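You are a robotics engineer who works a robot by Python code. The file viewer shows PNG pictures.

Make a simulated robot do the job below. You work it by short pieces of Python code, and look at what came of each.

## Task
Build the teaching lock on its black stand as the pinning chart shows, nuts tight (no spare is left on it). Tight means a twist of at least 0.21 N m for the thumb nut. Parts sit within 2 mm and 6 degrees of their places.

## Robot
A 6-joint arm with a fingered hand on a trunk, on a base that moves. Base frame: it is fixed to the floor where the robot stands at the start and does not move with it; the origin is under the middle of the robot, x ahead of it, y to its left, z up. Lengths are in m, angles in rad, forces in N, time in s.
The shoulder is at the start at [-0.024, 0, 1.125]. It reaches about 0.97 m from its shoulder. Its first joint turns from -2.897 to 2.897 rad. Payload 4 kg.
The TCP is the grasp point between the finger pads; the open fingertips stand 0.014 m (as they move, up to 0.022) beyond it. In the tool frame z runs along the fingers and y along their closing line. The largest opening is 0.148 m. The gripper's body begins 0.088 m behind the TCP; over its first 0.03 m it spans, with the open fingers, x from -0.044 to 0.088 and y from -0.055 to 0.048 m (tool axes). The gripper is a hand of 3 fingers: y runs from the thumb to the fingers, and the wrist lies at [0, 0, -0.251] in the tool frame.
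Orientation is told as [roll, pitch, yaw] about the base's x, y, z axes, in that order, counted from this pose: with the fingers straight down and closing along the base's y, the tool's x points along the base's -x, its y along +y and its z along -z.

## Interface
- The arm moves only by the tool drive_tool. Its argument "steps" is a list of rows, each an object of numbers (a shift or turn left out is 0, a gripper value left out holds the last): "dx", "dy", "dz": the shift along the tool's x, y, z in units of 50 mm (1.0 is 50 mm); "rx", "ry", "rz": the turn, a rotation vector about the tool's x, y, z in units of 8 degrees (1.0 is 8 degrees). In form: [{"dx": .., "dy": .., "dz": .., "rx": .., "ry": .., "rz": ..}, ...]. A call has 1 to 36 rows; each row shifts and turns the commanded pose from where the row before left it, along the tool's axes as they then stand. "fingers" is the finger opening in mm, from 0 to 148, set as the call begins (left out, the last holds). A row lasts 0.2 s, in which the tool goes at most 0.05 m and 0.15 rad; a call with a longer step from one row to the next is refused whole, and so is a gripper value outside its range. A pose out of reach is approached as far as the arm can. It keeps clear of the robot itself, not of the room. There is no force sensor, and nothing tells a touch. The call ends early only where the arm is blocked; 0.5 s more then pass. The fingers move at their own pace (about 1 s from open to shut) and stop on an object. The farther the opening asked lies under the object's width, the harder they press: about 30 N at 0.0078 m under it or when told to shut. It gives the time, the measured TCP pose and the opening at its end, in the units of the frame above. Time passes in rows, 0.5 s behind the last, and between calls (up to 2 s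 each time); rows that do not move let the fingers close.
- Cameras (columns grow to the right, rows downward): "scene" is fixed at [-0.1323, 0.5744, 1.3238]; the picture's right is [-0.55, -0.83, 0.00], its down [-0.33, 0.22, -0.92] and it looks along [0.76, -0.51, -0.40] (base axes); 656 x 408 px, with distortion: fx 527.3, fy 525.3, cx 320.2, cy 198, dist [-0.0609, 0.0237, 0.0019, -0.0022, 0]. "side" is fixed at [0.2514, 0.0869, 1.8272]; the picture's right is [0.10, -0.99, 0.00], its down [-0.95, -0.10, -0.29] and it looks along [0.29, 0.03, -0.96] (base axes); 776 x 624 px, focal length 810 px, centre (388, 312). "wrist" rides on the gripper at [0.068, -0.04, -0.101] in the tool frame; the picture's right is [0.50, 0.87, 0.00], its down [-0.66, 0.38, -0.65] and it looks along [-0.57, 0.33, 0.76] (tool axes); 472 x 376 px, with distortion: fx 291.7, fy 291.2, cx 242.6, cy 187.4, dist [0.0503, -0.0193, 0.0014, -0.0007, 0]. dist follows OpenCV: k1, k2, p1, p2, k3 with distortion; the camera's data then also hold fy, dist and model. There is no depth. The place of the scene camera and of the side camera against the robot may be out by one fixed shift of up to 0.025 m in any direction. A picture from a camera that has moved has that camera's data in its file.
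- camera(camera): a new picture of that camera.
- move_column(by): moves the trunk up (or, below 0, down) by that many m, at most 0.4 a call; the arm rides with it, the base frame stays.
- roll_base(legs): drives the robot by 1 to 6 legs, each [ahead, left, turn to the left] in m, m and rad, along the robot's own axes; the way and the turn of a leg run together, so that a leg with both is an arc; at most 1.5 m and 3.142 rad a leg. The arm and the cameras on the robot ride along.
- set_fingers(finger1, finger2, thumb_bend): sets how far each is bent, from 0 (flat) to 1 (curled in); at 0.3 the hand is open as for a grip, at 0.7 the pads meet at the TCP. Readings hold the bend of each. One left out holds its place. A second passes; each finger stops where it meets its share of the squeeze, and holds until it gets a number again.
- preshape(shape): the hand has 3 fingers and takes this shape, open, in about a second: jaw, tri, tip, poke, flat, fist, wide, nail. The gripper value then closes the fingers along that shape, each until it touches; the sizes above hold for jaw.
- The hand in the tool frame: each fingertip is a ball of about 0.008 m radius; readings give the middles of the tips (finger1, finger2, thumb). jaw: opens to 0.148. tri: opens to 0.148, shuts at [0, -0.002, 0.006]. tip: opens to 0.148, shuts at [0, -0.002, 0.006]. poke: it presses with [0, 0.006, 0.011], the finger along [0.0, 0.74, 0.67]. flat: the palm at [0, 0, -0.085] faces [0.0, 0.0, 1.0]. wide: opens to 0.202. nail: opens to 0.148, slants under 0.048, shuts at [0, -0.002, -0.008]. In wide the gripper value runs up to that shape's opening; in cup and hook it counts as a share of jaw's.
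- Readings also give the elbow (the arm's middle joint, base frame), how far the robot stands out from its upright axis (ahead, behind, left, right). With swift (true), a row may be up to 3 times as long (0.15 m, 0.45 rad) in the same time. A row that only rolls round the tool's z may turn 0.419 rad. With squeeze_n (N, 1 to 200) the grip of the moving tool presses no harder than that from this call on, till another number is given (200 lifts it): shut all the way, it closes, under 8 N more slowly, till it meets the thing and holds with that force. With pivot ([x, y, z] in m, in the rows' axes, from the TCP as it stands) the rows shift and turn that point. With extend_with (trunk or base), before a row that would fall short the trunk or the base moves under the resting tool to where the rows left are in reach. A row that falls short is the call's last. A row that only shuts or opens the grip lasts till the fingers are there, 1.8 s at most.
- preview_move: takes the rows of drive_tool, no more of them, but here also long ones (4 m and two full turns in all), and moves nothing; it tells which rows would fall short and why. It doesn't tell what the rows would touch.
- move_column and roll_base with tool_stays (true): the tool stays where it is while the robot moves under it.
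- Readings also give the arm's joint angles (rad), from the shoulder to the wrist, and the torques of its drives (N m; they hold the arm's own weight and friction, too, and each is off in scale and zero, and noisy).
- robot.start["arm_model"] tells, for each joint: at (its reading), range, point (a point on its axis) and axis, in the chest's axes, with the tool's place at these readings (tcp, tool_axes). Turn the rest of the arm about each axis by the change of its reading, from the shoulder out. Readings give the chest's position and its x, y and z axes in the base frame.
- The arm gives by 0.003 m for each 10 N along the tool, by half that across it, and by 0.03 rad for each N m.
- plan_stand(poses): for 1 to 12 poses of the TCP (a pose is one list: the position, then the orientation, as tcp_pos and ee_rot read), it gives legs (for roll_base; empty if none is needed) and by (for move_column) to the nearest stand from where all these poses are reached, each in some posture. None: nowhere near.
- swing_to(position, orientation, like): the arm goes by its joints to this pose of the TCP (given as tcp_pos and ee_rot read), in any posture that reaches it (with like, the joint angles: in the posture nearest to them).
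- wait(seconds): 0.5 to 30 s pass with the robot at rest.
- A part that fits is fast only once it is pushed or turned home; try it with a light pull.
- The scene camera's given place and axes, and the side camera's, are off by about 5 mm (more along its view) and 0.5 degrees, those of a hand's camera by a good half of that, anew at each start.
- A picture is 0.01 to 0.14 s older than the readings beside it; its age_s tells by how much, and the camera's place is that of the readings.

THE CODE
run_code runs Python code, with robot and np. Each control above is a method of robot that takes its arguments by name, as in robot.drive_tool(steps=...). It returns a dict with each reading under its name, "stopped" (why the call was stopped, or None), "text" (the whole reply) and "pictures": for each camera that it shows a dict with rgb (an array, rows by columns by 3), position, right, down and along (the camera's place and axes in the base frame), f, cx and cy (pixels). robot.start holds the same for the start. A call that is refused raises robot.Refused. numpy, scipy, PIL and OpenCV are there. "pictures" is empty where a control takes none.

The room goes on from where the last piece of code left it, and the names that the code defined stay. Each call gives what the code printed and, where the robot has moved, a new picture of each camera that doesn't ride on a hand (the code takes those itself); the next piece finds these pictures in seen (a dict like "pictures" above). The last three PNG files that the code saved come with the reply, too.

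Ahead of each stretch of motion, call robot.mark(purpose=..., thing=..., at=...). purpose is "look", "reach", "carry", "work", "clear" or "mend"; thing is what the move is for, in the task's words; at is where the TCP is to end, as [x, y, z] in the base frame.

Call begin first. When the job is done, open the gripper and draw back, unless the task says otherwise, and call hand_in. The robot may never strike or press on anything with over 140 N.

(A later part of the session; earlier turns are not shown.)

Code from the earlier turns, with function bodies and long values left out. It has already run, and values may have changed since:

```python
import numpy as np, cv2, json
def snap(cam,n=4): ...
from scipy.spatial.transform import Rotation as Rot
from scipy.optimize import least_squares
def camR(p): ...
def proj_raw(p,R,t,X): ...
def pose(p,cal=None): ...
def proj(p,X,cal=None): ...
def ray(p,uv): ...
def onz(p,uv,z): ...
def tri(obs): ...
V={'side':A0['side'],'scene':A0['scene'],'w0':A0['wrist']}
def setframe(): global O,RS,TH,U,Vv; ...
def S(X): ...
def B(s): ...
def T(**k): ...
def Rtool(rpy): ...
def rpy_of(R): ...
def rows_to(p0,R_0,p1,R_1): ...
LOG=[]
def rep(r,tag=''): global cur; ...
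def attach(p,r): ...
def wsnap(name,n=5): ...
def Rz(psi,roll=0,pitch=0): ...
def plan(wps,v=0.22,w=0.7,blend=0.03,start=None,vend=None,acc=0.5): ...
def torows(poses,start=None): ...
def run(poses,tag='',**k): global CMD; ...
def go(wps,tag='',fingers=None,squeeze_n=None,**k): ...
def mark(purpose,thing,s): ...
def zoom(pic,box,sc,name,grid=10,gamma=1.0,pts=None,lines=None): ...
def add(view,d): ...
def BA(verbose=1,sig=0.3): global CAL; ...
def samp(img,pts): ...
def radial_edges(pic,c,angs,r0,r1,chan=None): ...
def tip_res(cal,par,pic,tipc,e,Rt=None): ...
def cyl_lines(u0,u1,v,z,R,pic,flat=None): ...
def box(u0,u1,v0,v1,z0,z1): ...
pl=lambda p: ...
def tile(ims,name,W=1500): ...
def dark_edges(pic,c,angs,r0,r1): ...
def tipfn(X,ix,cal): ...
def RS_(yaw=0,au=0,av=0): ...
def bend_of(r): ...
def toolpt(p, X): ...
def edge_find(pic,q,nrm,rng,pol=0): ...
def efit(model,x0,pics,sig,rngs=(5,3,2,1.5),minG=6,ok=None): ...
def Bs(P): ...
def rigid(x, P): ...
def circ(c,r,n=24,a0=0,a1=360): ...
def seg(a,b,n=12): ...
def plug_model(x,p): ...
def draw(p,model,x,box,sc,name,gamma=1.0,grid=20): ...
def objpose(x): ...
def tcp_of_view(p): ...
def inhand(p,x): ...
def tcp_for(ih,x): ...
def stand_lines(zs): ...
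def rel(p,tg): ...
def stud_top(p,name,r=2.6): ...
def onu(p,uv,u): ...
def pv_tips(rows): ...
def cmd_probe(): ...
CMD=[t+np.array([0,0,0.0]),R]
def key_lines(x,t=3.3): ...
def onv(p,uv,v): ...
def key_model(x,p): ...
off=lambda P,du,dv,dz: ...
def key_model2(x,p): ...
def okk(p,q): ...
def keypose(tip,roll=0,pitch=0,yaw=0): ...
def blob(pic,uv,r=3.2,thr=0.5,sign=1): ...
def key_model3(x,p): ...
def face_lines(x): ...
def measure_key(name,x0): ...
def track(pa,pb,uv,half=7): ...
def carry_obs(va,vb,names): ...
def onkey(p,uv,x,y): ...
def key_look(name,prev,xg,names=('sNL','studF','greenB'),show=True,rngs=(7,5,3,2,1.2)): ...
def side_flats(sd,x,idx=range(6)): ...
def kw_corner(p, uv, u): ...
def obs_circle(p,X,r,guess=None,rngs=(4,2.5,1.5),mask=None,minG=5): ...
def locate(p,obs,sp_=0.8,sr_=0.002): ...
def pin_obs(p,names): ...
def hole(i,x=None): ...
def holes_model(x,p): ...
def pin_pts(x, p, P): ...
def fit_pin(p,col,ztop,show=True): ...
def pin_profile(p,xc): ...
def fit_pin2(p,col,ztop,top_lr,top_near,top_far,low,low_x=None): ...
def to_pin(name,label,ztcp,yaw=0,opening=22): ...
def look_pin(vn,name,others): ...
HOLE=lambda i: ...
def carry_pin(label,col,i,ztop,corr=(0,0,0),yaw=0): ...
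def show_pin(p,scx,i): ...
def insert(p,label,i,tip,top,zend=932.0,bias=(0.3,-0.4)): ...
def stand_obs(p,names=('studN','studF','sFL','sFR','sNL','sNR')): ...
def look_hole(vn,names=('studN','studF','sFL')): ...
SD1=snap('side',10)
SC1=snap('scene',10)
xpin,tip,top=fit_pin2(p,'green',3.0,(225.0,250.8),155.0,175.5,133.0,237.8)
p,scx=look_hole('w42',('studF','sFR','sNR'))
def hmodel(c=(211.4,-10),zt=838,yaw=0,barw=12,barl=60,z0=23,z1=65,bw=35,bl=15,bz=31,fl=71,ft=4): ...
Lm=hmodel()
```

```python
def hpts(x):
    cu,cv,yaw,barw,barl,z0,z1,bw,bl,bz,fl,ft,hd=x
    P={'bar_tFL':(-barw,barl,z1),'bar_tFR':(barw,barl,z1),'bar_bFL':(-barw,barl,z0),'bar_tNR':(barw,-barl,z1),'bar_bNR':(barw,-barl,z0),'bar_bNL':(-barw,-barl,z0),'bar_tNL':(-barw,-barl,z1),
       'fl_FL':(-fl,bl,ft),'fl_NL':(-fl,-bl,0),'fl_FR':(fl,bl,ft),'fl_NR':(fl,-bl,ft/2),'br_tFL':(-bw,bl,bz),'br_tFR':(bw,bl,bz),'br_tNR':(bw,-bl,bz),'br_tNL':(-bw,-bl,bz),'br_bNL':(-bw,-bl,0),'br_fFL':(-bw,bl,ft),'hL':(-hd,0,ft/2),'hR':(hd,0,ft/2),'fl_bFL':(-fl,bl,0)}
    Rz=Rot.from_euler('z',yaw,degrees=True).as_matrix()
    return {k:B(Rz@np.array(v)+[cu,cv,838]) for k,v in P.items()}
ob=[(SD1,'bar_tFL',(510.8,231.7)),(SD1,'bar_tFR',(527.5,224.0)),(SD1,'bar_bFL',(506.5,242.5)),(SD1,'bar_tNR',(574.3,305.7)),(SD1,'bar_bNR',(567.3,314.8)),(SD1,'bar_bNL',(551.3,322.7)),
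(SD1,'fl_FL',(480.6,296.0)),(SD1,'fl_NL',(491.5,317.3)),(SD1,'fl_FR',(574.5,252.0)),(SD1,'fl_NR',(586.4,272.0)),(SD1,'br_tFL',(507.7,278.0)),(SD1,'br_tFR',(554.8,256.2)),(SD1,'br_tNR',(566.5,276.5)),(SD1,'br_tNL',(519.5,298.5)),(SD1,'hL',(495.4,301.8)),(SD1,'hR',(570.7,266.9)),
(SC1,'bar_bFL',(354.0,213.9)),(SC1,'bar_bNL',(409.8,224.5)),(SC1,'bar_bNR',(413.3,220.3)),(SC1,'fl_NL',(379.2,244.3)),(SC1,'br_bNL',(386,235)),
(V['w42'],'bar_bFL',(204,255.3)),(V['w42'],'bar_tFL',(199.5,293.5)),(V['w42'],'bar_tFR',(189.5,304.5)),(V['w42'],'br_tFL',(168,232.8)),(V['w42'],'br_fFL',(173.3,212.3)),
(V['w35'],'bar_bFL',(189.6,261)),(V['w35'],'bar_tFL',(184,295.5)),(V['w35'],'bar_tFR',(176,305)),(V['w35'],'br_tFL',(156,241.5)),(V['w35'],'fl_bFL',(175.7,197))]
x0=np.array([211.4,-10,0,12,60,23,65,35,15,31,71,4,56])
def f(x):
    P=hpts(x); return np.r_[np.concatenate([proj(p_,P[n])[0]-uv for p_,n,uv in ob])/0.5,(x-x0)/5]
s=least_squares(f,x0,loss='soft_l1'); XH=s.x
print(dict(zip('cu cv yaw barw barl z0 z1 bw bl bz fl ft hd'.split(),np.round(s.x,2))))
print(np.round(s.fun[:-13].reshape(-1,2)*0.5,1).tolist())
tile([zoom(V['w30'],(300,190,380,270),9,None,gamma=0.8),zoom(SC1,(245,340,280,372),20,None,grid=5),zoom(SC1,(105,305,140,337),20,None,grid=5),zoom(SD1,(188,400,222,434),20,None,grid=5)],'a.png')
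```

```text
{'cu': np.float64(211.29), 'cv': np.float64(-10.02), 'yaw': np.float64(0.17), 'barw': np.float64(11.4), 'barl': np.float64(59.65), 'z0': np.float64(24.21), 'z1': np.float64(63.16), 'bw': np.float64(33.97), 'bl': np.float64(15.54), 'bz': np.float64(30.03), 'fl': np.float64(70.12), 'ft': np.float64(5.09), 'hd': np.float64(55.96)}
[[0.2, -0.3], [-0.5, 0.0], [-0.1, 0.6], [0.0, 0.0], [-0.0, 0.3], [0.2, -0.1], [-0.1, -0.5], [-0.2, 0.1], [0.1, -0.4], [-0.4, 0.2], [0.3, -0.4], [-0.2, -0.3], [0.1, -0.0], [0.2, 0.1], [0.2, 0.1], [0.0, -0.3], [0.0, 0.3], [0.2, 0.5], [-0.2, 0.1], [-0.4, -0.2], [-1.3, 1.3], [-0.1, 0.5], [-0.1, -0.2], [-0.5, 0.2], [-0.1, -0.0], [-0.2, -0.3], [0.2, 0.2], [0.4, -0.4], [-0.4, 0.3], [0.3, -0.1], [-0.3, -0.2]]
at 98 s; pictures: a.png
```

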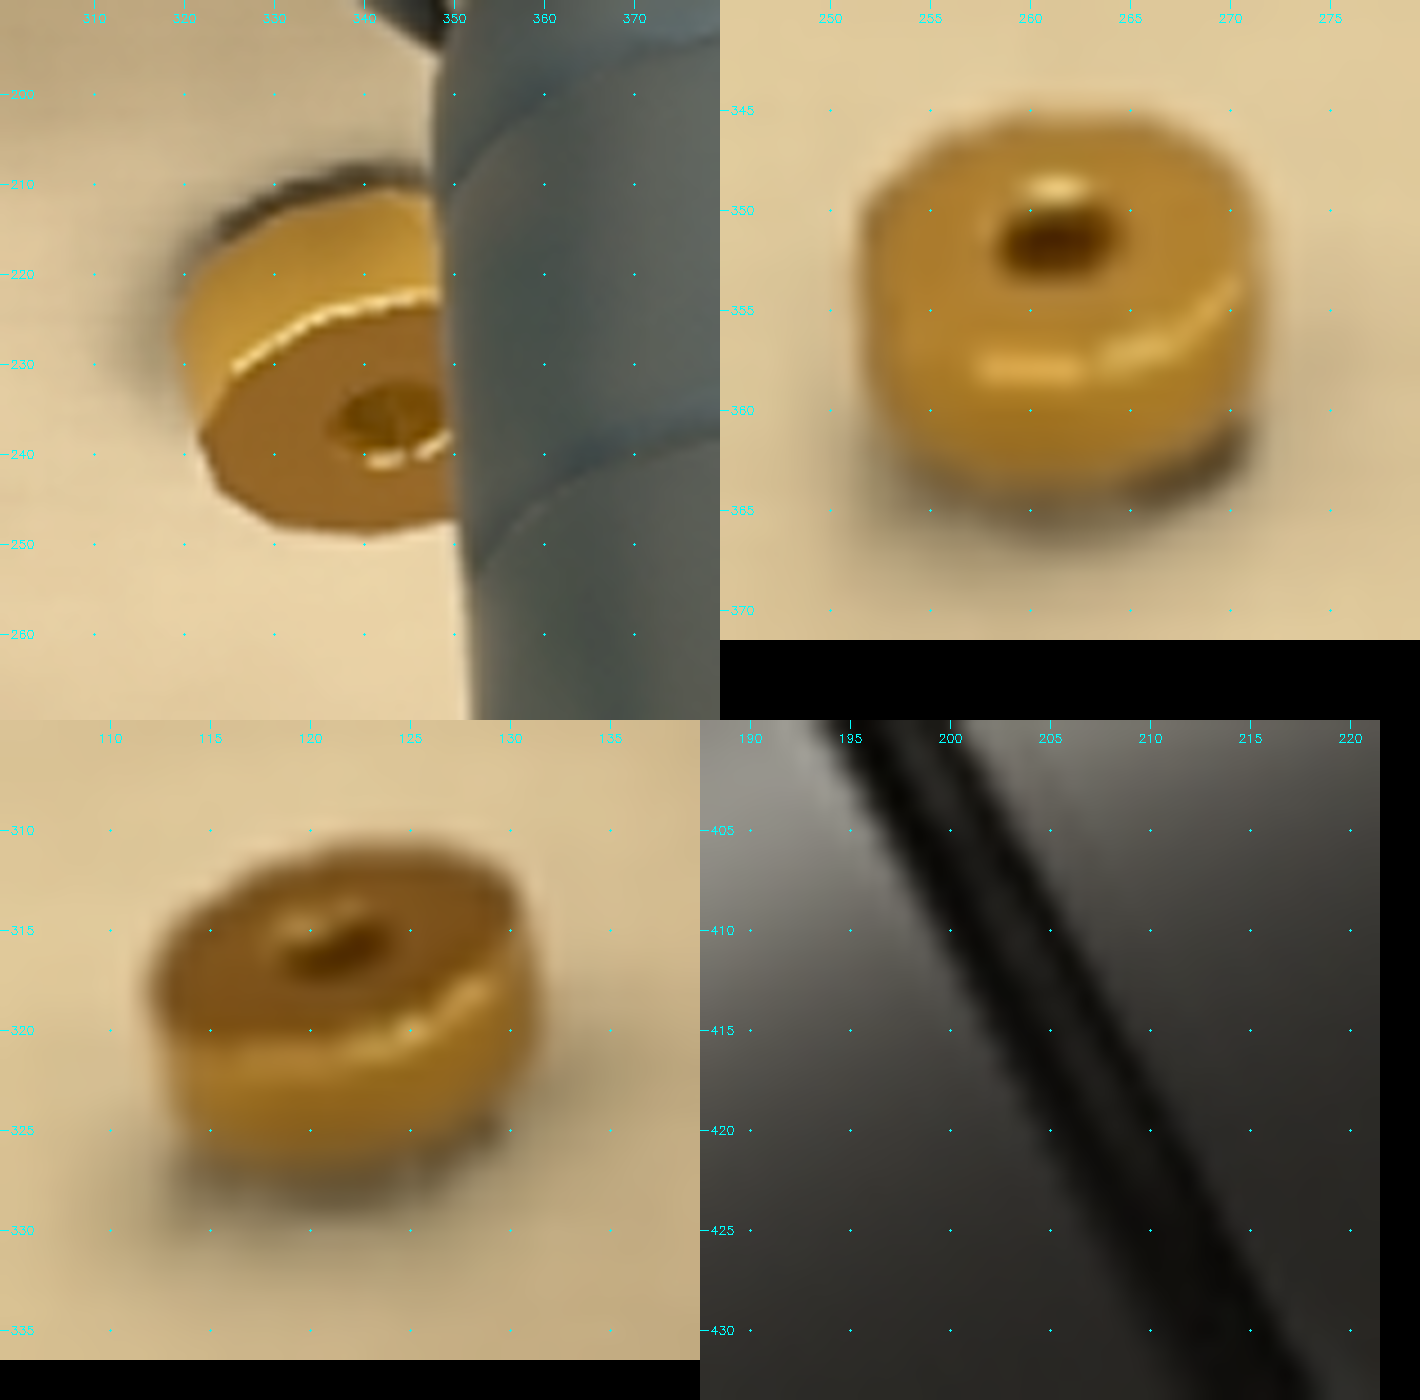

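```python
P0_=(CMD[0].copy(),CMD[1].copy())
st=[P0_,off(P0_,0,0,0.5),off(P0_,0,0,5)]
Rg=RS_(-90+0.17); g=(215.0,-10.3,896.0)
ps=st+plan([off(P0_,8,0,36),(B((g[0],g[1],962)),Rg),(B(g),Rg)],start=st[-1],v=0.16,w=0.68,acc=0.35,blend=[0.018,0.03],vend=(0.02,0.05))
rows=torows(ps); print(len(rows)); pv=robot.preview_move(steps=rows); print(pv['text'][:400])
mark('reach','clear housing',g)
r=run(ps,'to housing',fingers=76.0)
p=wsnap('w43'); sd=snap('side',4); scx=snap('scene',4)
def hlines(x,zt=838):
    cu,cv,yaw,barw,barl,z0,z1,bw,bl,bz,fl,ft,hd=x
    Rz=Rot.from_euler('z',yaw,degrees=True).as_matrix()
    return hmodel((cu,cv),zt,yaw,barw,barl,z0,z1,bw,bl,bz,fl,ft)+[circ((s_*hd,0,ft),4.8,24,0,359.9)@Rz.T+[cu,cv,zt] for s_ in(-1,1)]
tile([zoom(p,(0,0,472,376),3,None,grid=20,lines=hlines(XH))],'a.png')
tile([zoom(sd,(325,290,445,380),5,None,gamma=0.8),zoom(scx,(305,215,375,275),10,None,gamma=0.8),zoom(scx,(345,170,425,250),9,None)],'b.png')
```

```text
21
every row is in reach
fingertips at the last pose, as now bent (base frame): [[0.626, -0.081, 0.89], [0.61, -0.093, 0.89], [0.609, -0.072, 0.89]]
to housing t 103.9 stop None tcp [ 0.6171 -0.0835  0.8944] S [217.6  -9.  894.4] rpy [  -0.17    0.11 -148.4 ] open 0.0761 jaw bend [0.49, 0.5, 0.49]
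   tips [[40.2, 22.8, 5.9], [-39.3, 22.9, 6.0], [-0.3, -45.9, 6.0]] q [0.195, 0.609, 0.0, 1.67, 0.042, 0.735, 0.792] tau [-0.02, -19.36, -0.18, -5.34, 0.02, -0.08, 0.0]
   rows 21 meas-cmd S mm [ 2.6  1.3 -1.6] mrad [ 2.   3.  -1.1]
cam raw-minus-model (tool mm) [-2.  -1.3 -1.7] rot mrad [ 0.8  1.4 -0.7]
at 104 s; pictures: scene, side, a.png, b.png
```

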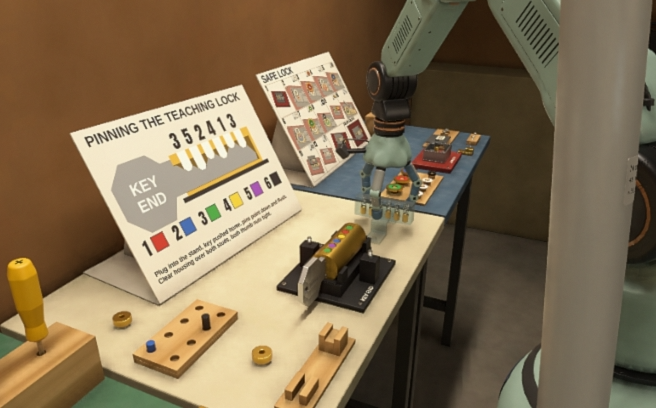

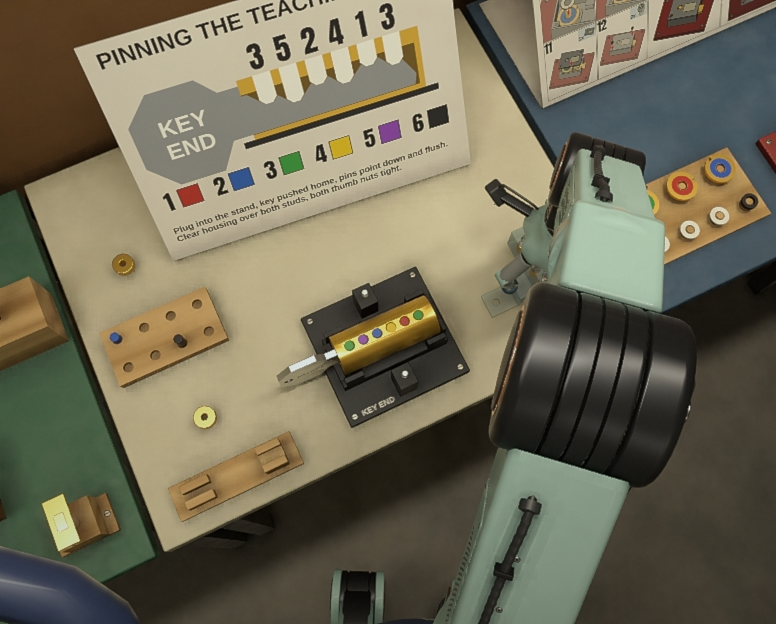

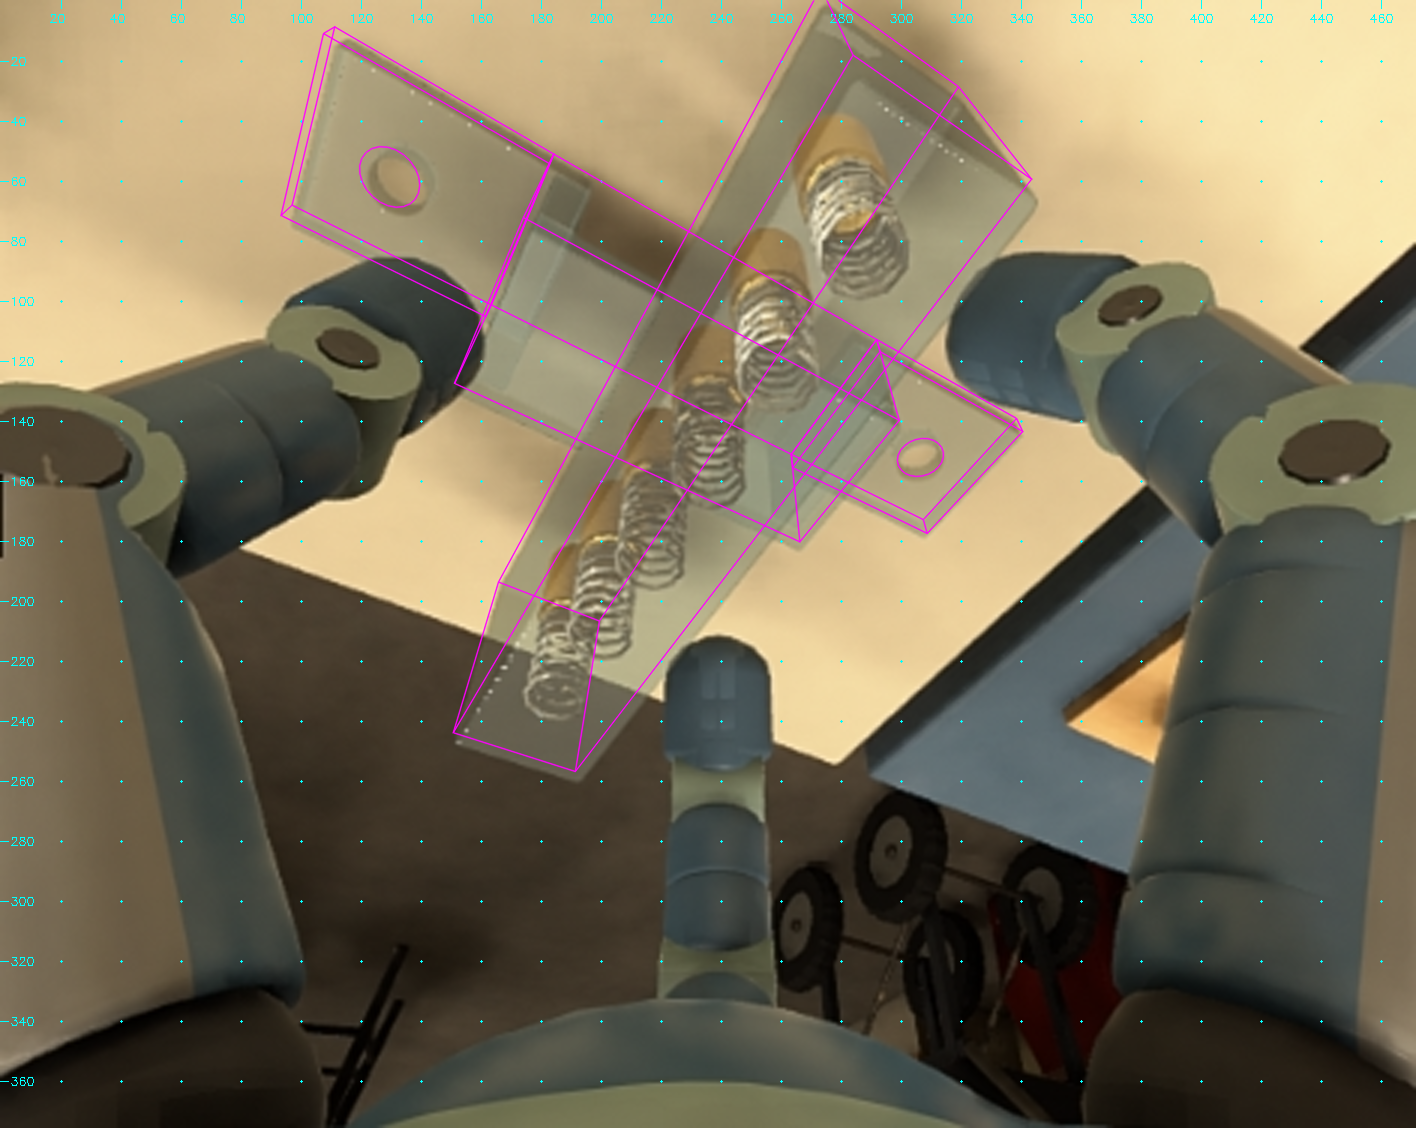

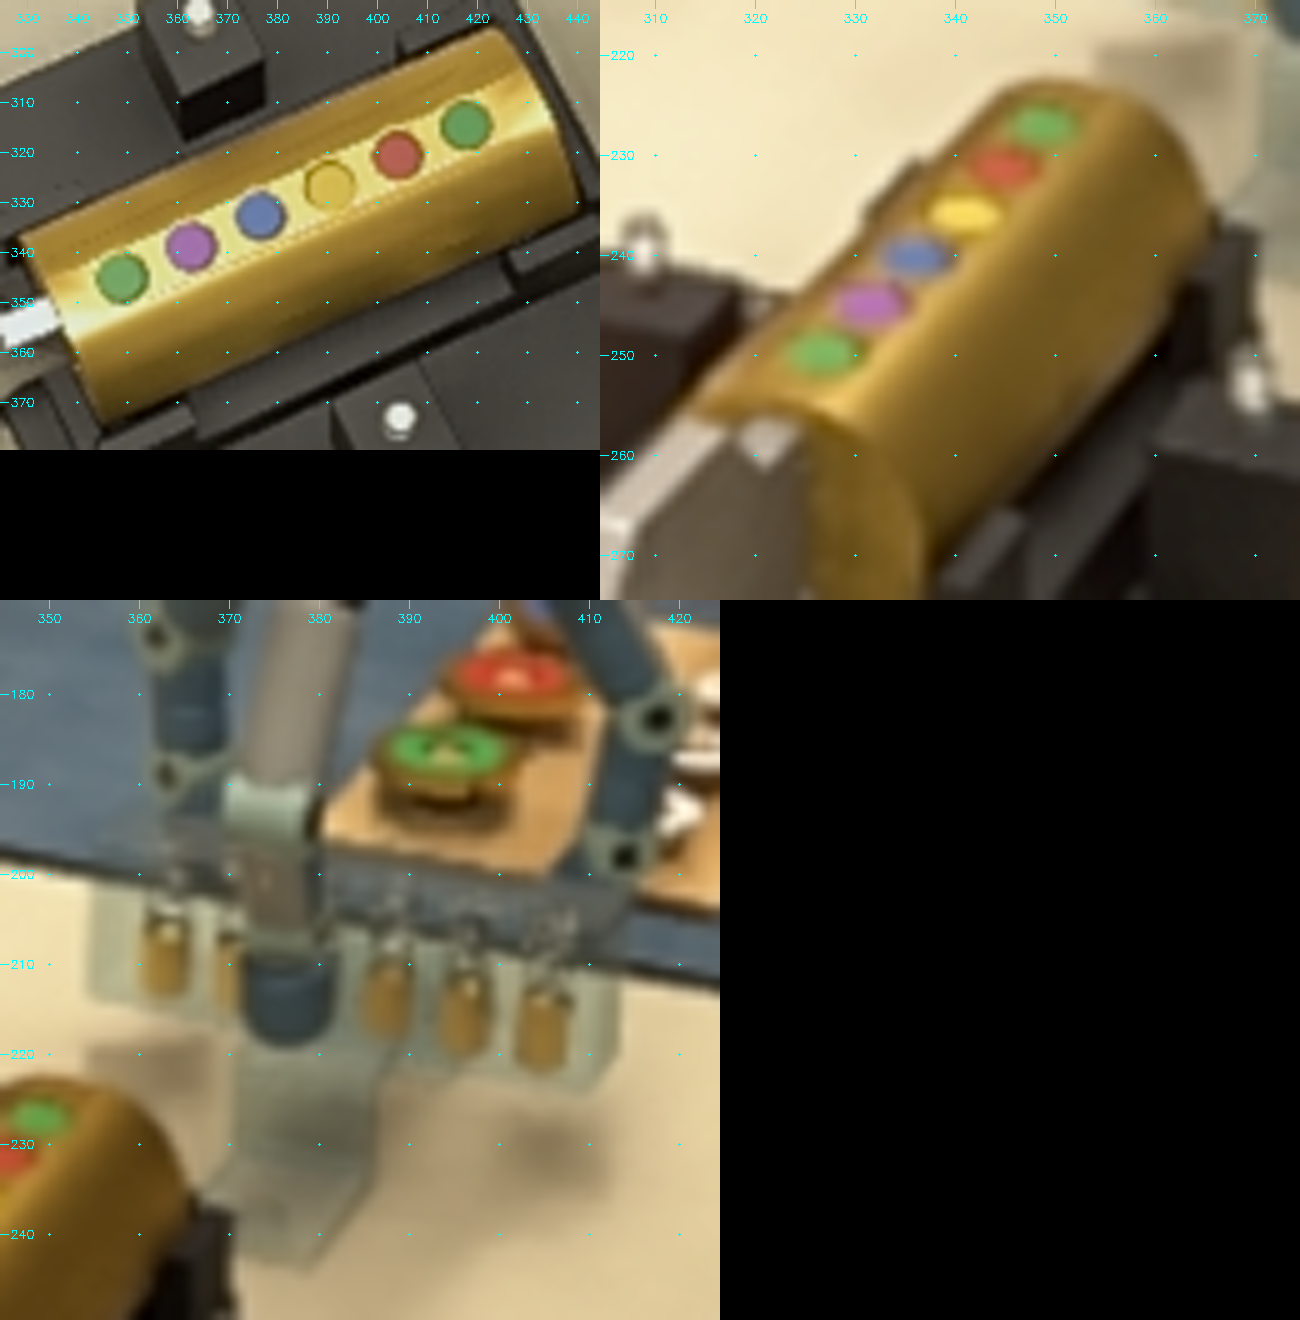

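```python
p=V['w43']
tile([zoom(p,(85,0,215,155),5.7,None,gamma=1.3),zoom(p,(225,0,355,195),5.7,None,gamma=1.3),zoom(p,(140,170,240,270),5,None,gamma=1.0)],'a.png')
```

```text
at 104 s; pictures: a.png
```

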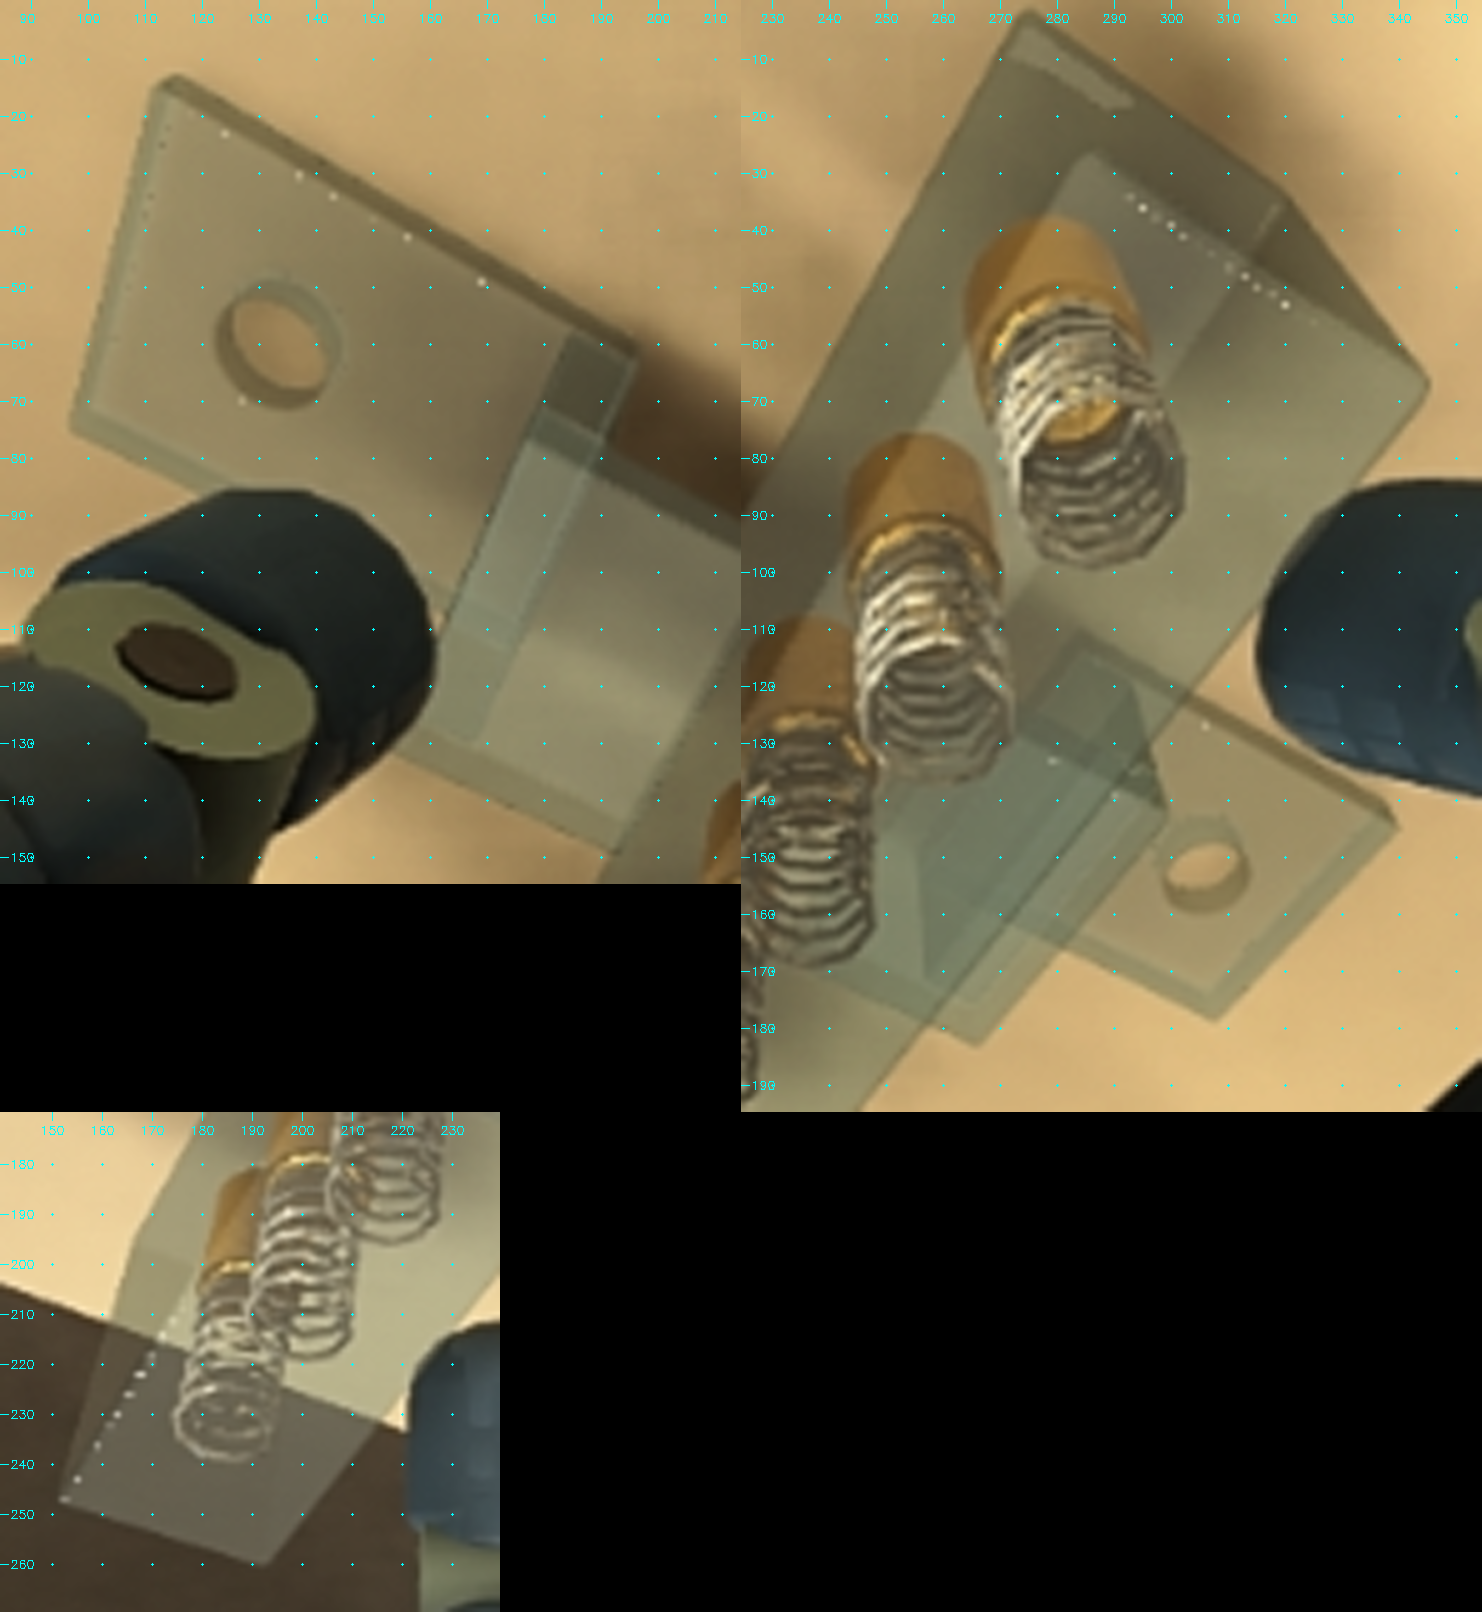

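```python
def hloc(d):
    barw,barl,z0,z1,bw,bl,bz,fl,ft,hd,bi=d
    P={}
    for su,a in((-1,'L'),(1,'R')):
        P['h'+a]=(su*hd,0,ft/2); P['ht'+a]=(su*hd,0,ft); P['hb'+a]=(su*hd,0,0)
        for sv,b in((-1,'N'),(1,'F')):
            P['bar_t'+b+a]=(su*barw,sv*barl,z1); P['bar_b'+b+a]=(su*barw,sv*barl,z0)
            P['fl_t'+b+a]=(su*fl,sv*bl,ft); P['fl_b'+b+a]=(su*fl,sv*bl,0); P['fl_m'+b+a]=(su*fl,sv*bl,ft/2)
            P['br_t'+b+a]=(su*bw,sv*bl,bz); P['br_b'+b+a]=(su*bw,sv*bl,0); P['br_f'+b+a]=(su*bw,sv*bl,ft); P['in_b'+b+a]=(su*bi,sv*bl,0)
    return {k:np.array(v,float) for k,v in P.items()}
ren={'fl_FL':'fl_tFL','fl_NL':'fl_bNL','fl_FR':'fl_tFR','fl_NR':'fl_mNR'}
ob2=[(a,ren.get(n,n),uv) for a,n,uv in ob]
W43={'fl_bFL':(105.7,12.2),'fl_tFL':(101,15),'fl_tNL':(86.6,75),'htL':(133.3,60.8),'fl_tFR':(340.3,144.5),'fl_bFR':(337.5,140),'fl_tNR':(308,179),'htR':(306.3,152.7),'br_tFR':(299.8,141.8),'br_tNR':(266,183.2),'br_tFL':(177.5,76.5),'bar_bFL':(274.5,0.5),'bar_bFR':(320.5,33.5),'bar_tFL':(286,25.7),'bar_tFR':(345.8,66.5),'bar_tNL':(151.3,247.5),'bar_tNR':(192.5,260.3),'bar_bNL':(166.5,195.5),'in_bFL':(196.5,60.5)}
x0=np.r_[211.3,-10,0.17,838,XH[3:],28,np.zeros(6)]
sg=np.r_[3,3,1,1,np.full(11,3),1.2,1.2,1.2,3,3,3]
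def f(x):
    P=hloc(x[4:15]); Rz=Rot.from_euler('z',x[2],degrees=True).as_matrix(); W=lambda n:B(Rz@P[n]+[x[0],x[1],x[3]])
    p['d']=x[15:]/1000
    return np.r_[np.concatenate([proj(p,W(n))[0]-uv for n,uv in W43.items()])/0.4,np.concatenate([proj(p_,W(n))[0]-uv for p_,n,uv in ob2])/0.6,(x-x0)/sg,(x[13]-55.7)/0.2]
s=least_squares(f,x0,loss='soft_l1'); f(s.x)
print(dict(zip('cu cv yaw zt barw barl z0 z1 bw bl bz fl ft hd bi'.split(),np.round(s.x,2).tolist())),np.round(s.x[15:],1))
print(dict(zip(W43,np.round(s.fun[:2*len(W43)].reshape(-1,2)*0.4,1).tolist())))
HD=s.x[4:15].copy(); HP=s.x[:4].copy()
t,R=tcp_of_view(p); print('true tcp',S(t),'housing in tool',toolpt(p,B((HP[0],HP[1],HP[3]))))
print('hole r',obs_circle(p,B((HP[0]-HD[9],HP[1],HP[3]+HD[8])),4.8,None,rngs=(3,2,1.2)))
```

```text
{'cu': 211.3, 'cv': -10.07, 'yaw': 0.16, 'zt': 838.08, 'barw': 11.53, 'barl': 59.61, 'z0': 24.27, 'z1': 63.19, 'bw': 33.64, 'bl': 15.75, 'bz': 29.87, 'fl': 70.37, 'ft': 4.69, 'hd': 55.68, 'bi': 27.23} [ -0.4   3.1  -1.9 -13.3  -5.3   0.4]
{'fl_bFL': [4.0, -0.9], 'fl_tFL': [5.4, -1.4], 'fl_tNL': [5.5, -0.2], 'htL': [-3.5, 1.6], 'fl_tFR': [0.3, 0.2], 'fl_bFR': [1.1, 0.7], 'fl_tNR': [0.4, -0.2], 'htR': [-0.6, 0.7], 'br_tFR': [-0.3, 0.2], 'br_tNR': [-0.1, -0.6], 'br_tFL': [-1.9, -0.0], 'bar_bFL': [-0.8, -0.3], 'bar_bFR': [-0.5, -0.4], 'bar_tFL': [0.1, 0.1], 'bar_tFR': [0.0, 0.0], 'bar_tNL': [0.4, 0.1], 'bar_tNR': [0.3, -0.3], 'bar_bNL': [-0.7, 0.9], 'in_bFL': [-0.2, 0.3]}
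true tcp [216.1876  -8.0195 893.2232] housing in tool [-2.0087 -5.5338 55.0626]
hole r (array([131.9372,  62.049 ]), np.float64(4.60818587368326), np.float64(0.11864236891170837), np.int64(40))
at 104 s; pictures: none, as the robot has not moved
```

```python
W43.update({'fl_bFL':(115.6,12.2),'fl_tFL':(110.8,15),'fl_tNL':(96.6,75),'htL':(132.3,61.6)})
s=least_squares(f,x0,loss='soft_l1'); f(s.x)
print(dict(zip('cu cv yaw zt barw barl z0 z1 bw bl bz fl ft hd bi'.split(),np.round(s.x,2).tolist())),np.round(s.x[15:],1))
print(dict(zip(W43,np.round(s.fun[:2*len(W43)].reshape(-1,2)*0.4,1).tolist())))
HD=s.x[4:15].copy(); HP=s.x[:4].copy()
t,R=tcp_of_view(p); print('true tcp',S(t),'housing in tool',toolpt(p,B((HP[0],HP[1],HP[3]))))
print('hole r',obs_circle(p,B((HP[0]-HD[9],HP[1],HP[3]+HD[8])),4.8,None,rngs=(3,2,1.2)))
```

```text
{'cu': 211.34, 'cv': -10.03, 'yaw': 0.13, 'zt': 837.12, 'barw': 11.54, 'barl': 59.62, 'z0': 24.84, 'z1': 64.47, 'bw': 33.44, 'bl': 15.76, 'bz': 30.69, 'fl': 69.54, 'ft': 5.0, 'hd': 55.68, 'bi': 27.97} [ 0.1  2.  -0.9 -1.6 -0.2  0.9]
{'fl_bFL': [-0.7, 0.2], 'fl_tFL': [0.6, -0.3], 'fl_tNL': [-0.0, 0.1], 'htL': [-0.1, 0.4], 'fl_tFR': [-0.2, 0.2], 'fl_bFR': [0.6, 0.4], 'fl_tNR': [-0.0, -0.3], 'htR': [0.0, 1.0], 'br_tFR': [-0.2, 0.3], 'br_tNR': [0.0, -0.5], 'br_tFL': [-0.3, -0.1], 'bar_bFL': [-0.0, 0.1], 'bar_bFR': [-0.1, -0.0], 'bar_tFL': [0.0, -0.2], 'bar_tFR': [-0.0, 0.0], 'bar_tNL': [0.3, -0.2], 'bar_tNR': [0.1, -0.1], 'bar_bNL': [0.1, 0.2], 'in_bFL': [0.2, -0.7]}
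true tcp [216.1967  -7.9559 893.6032] housing in tool [-2.1388 -4.776  56.4822]
hole r (array([131.9141,  62.0339]), np.float64(4.661926408704698), np.float64(0.13722983337036515), np.int64(40))
at 104 s; pictures: none, as the robot has not moved
```

```python
P0_=off((CMD[0].copy(),CMD[1].copy()),0,-1.5,0.5)
mark('reach','clear housing',S(P0_[0]))
r=run([P0_,P0_,P0_],'grip housing',fingers=0.0,squeeze_n=11.0)
p=wsnap('w44'); scx=snap('scene',4)
XH=np.r_[HP[:3],HD[:10]]
p['d']=np.array([0.1,2,-0.9,0,0,0])/1000*0
tile([zoom(p,(0,0,472,376),3,None,grid=20,lines=hlines(XH,HP[3]))],'a.png')
tile([zoom(scx,(345,170,425,250),9,None),zoom(scx,(345,170,425,250),9,None,lines=hlines(XH,HP[3]))],'b.png')
```

```text
grip housing t 105.0 stop None tcp [ 0.6148 -0.083   0.8949] S [216.  -10.7 894.9] rpy [  -0.11    0.11 -148.34] open 0.0487 jaw bend [0.56, 0.56, 0.58]
   tips [[30.0, 17.2, 7.2], [-30.2, 16.9, 5.7], [0.1, -31.4, 6.2]] q [0.197, 0.604, 0.0, 1.676, 0.044, 0.733, 0.791] tau [0.11, -19.9, 0.13, -5.83, 0.01, -0.02, -0.02]
   rows 3 meas-cmd S mm [ 1.   1.1 -1.6] mrad [ 2.   2.  -0.1]
cam raw-minus-model (tool mm) [-1.3 -0.6 -1.2] rot mrad [ 1.5 -0.3 -0.6]
at 105 s; pictures: scene, side, a.png, b.png
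```

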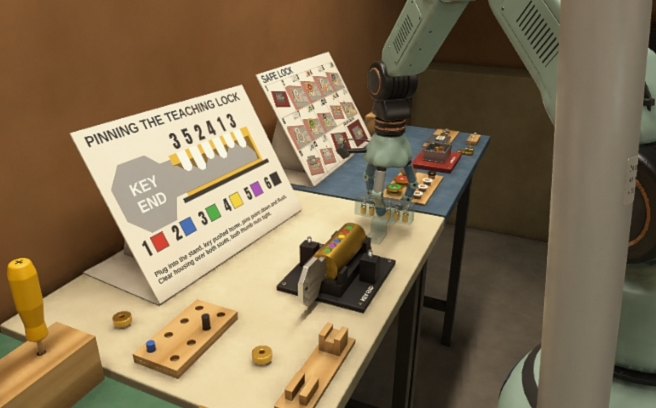

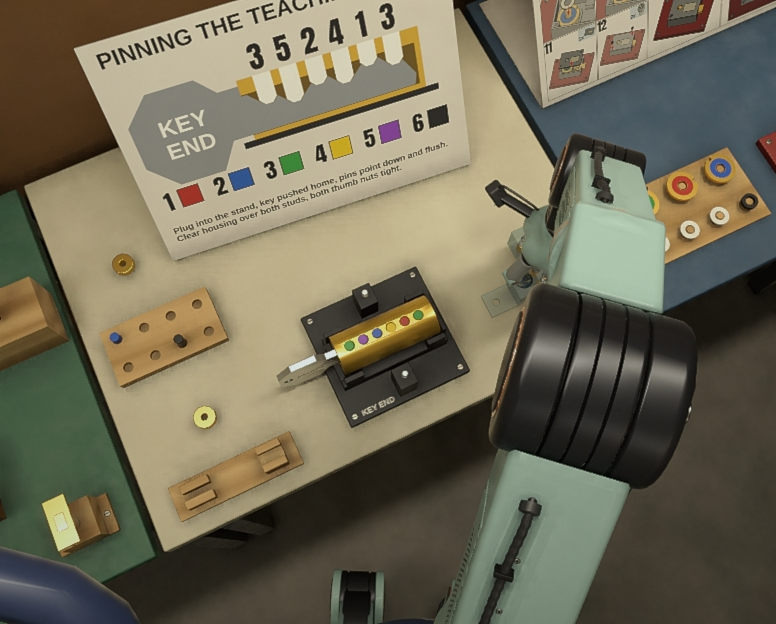

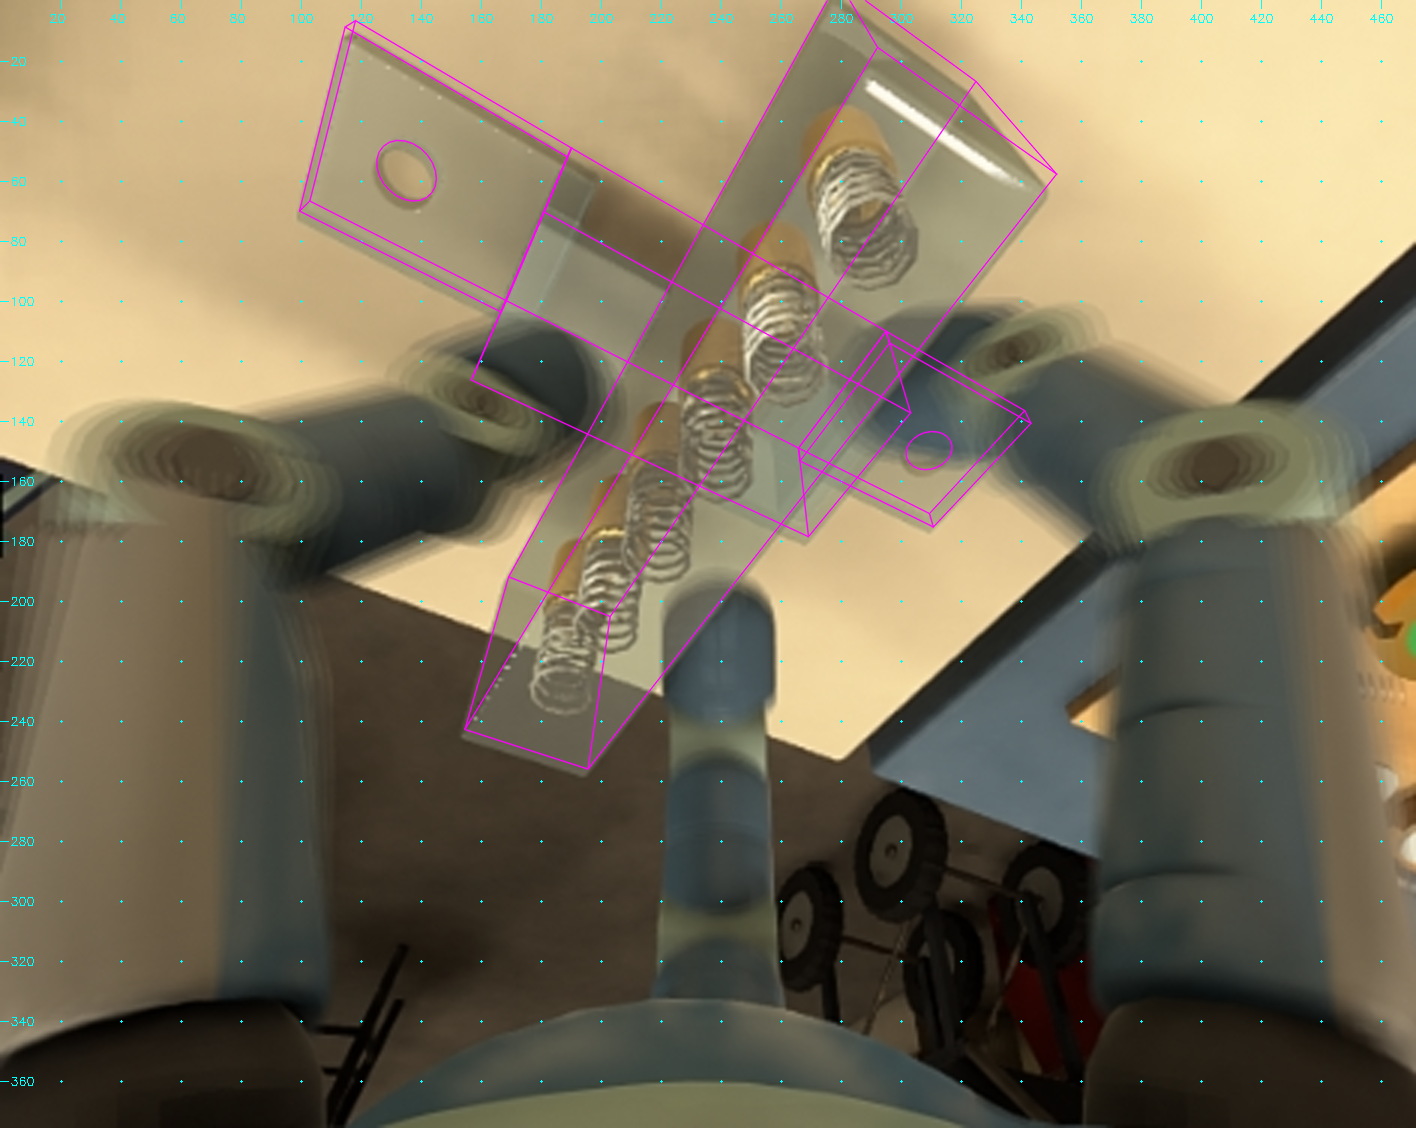

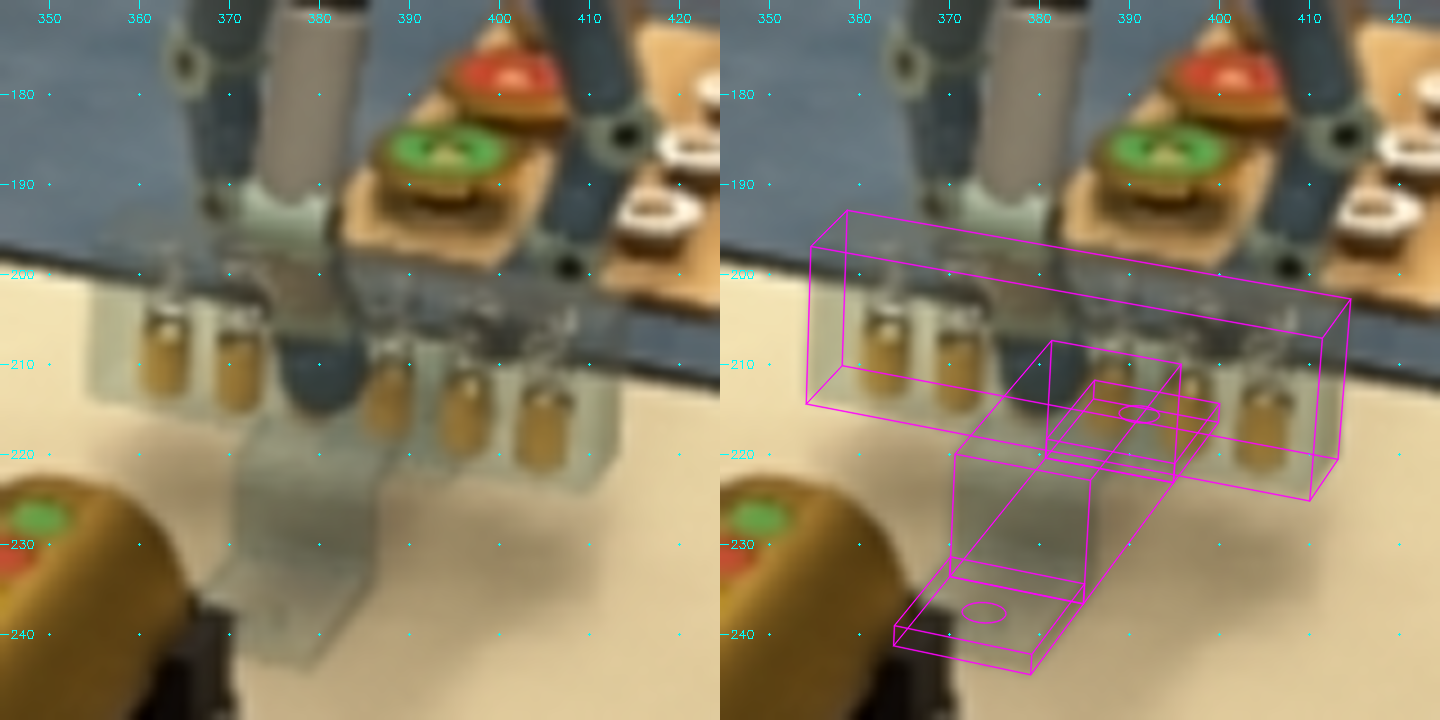

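```python
r=robot.camera(camera='wrist'); print({k:v for k,v in r.items() if k in('clock','opening','bend','fingertips','tcp_pos','joint torques')})
p=wsnap('w44'); scx=snap('scene',4)
tile([zoom(p,(0,0,472,376),3,None,grid=20,lines=hlines(XH,HP[3]))],'a.png')
tile([zoom(scx,(345,170,425,250),9,None),zoom(scx,(345,170,425,250),9,None,lines=hlines(XH,HP[3]))],'b.png')
```

```text
{}
cam raw-minus-model (tool mm) [-1.3 -0.6 -1.2] rot mrad [ 1.5 -0.3 -0.6]
at 105 s; pictures: a.png, b.png
```

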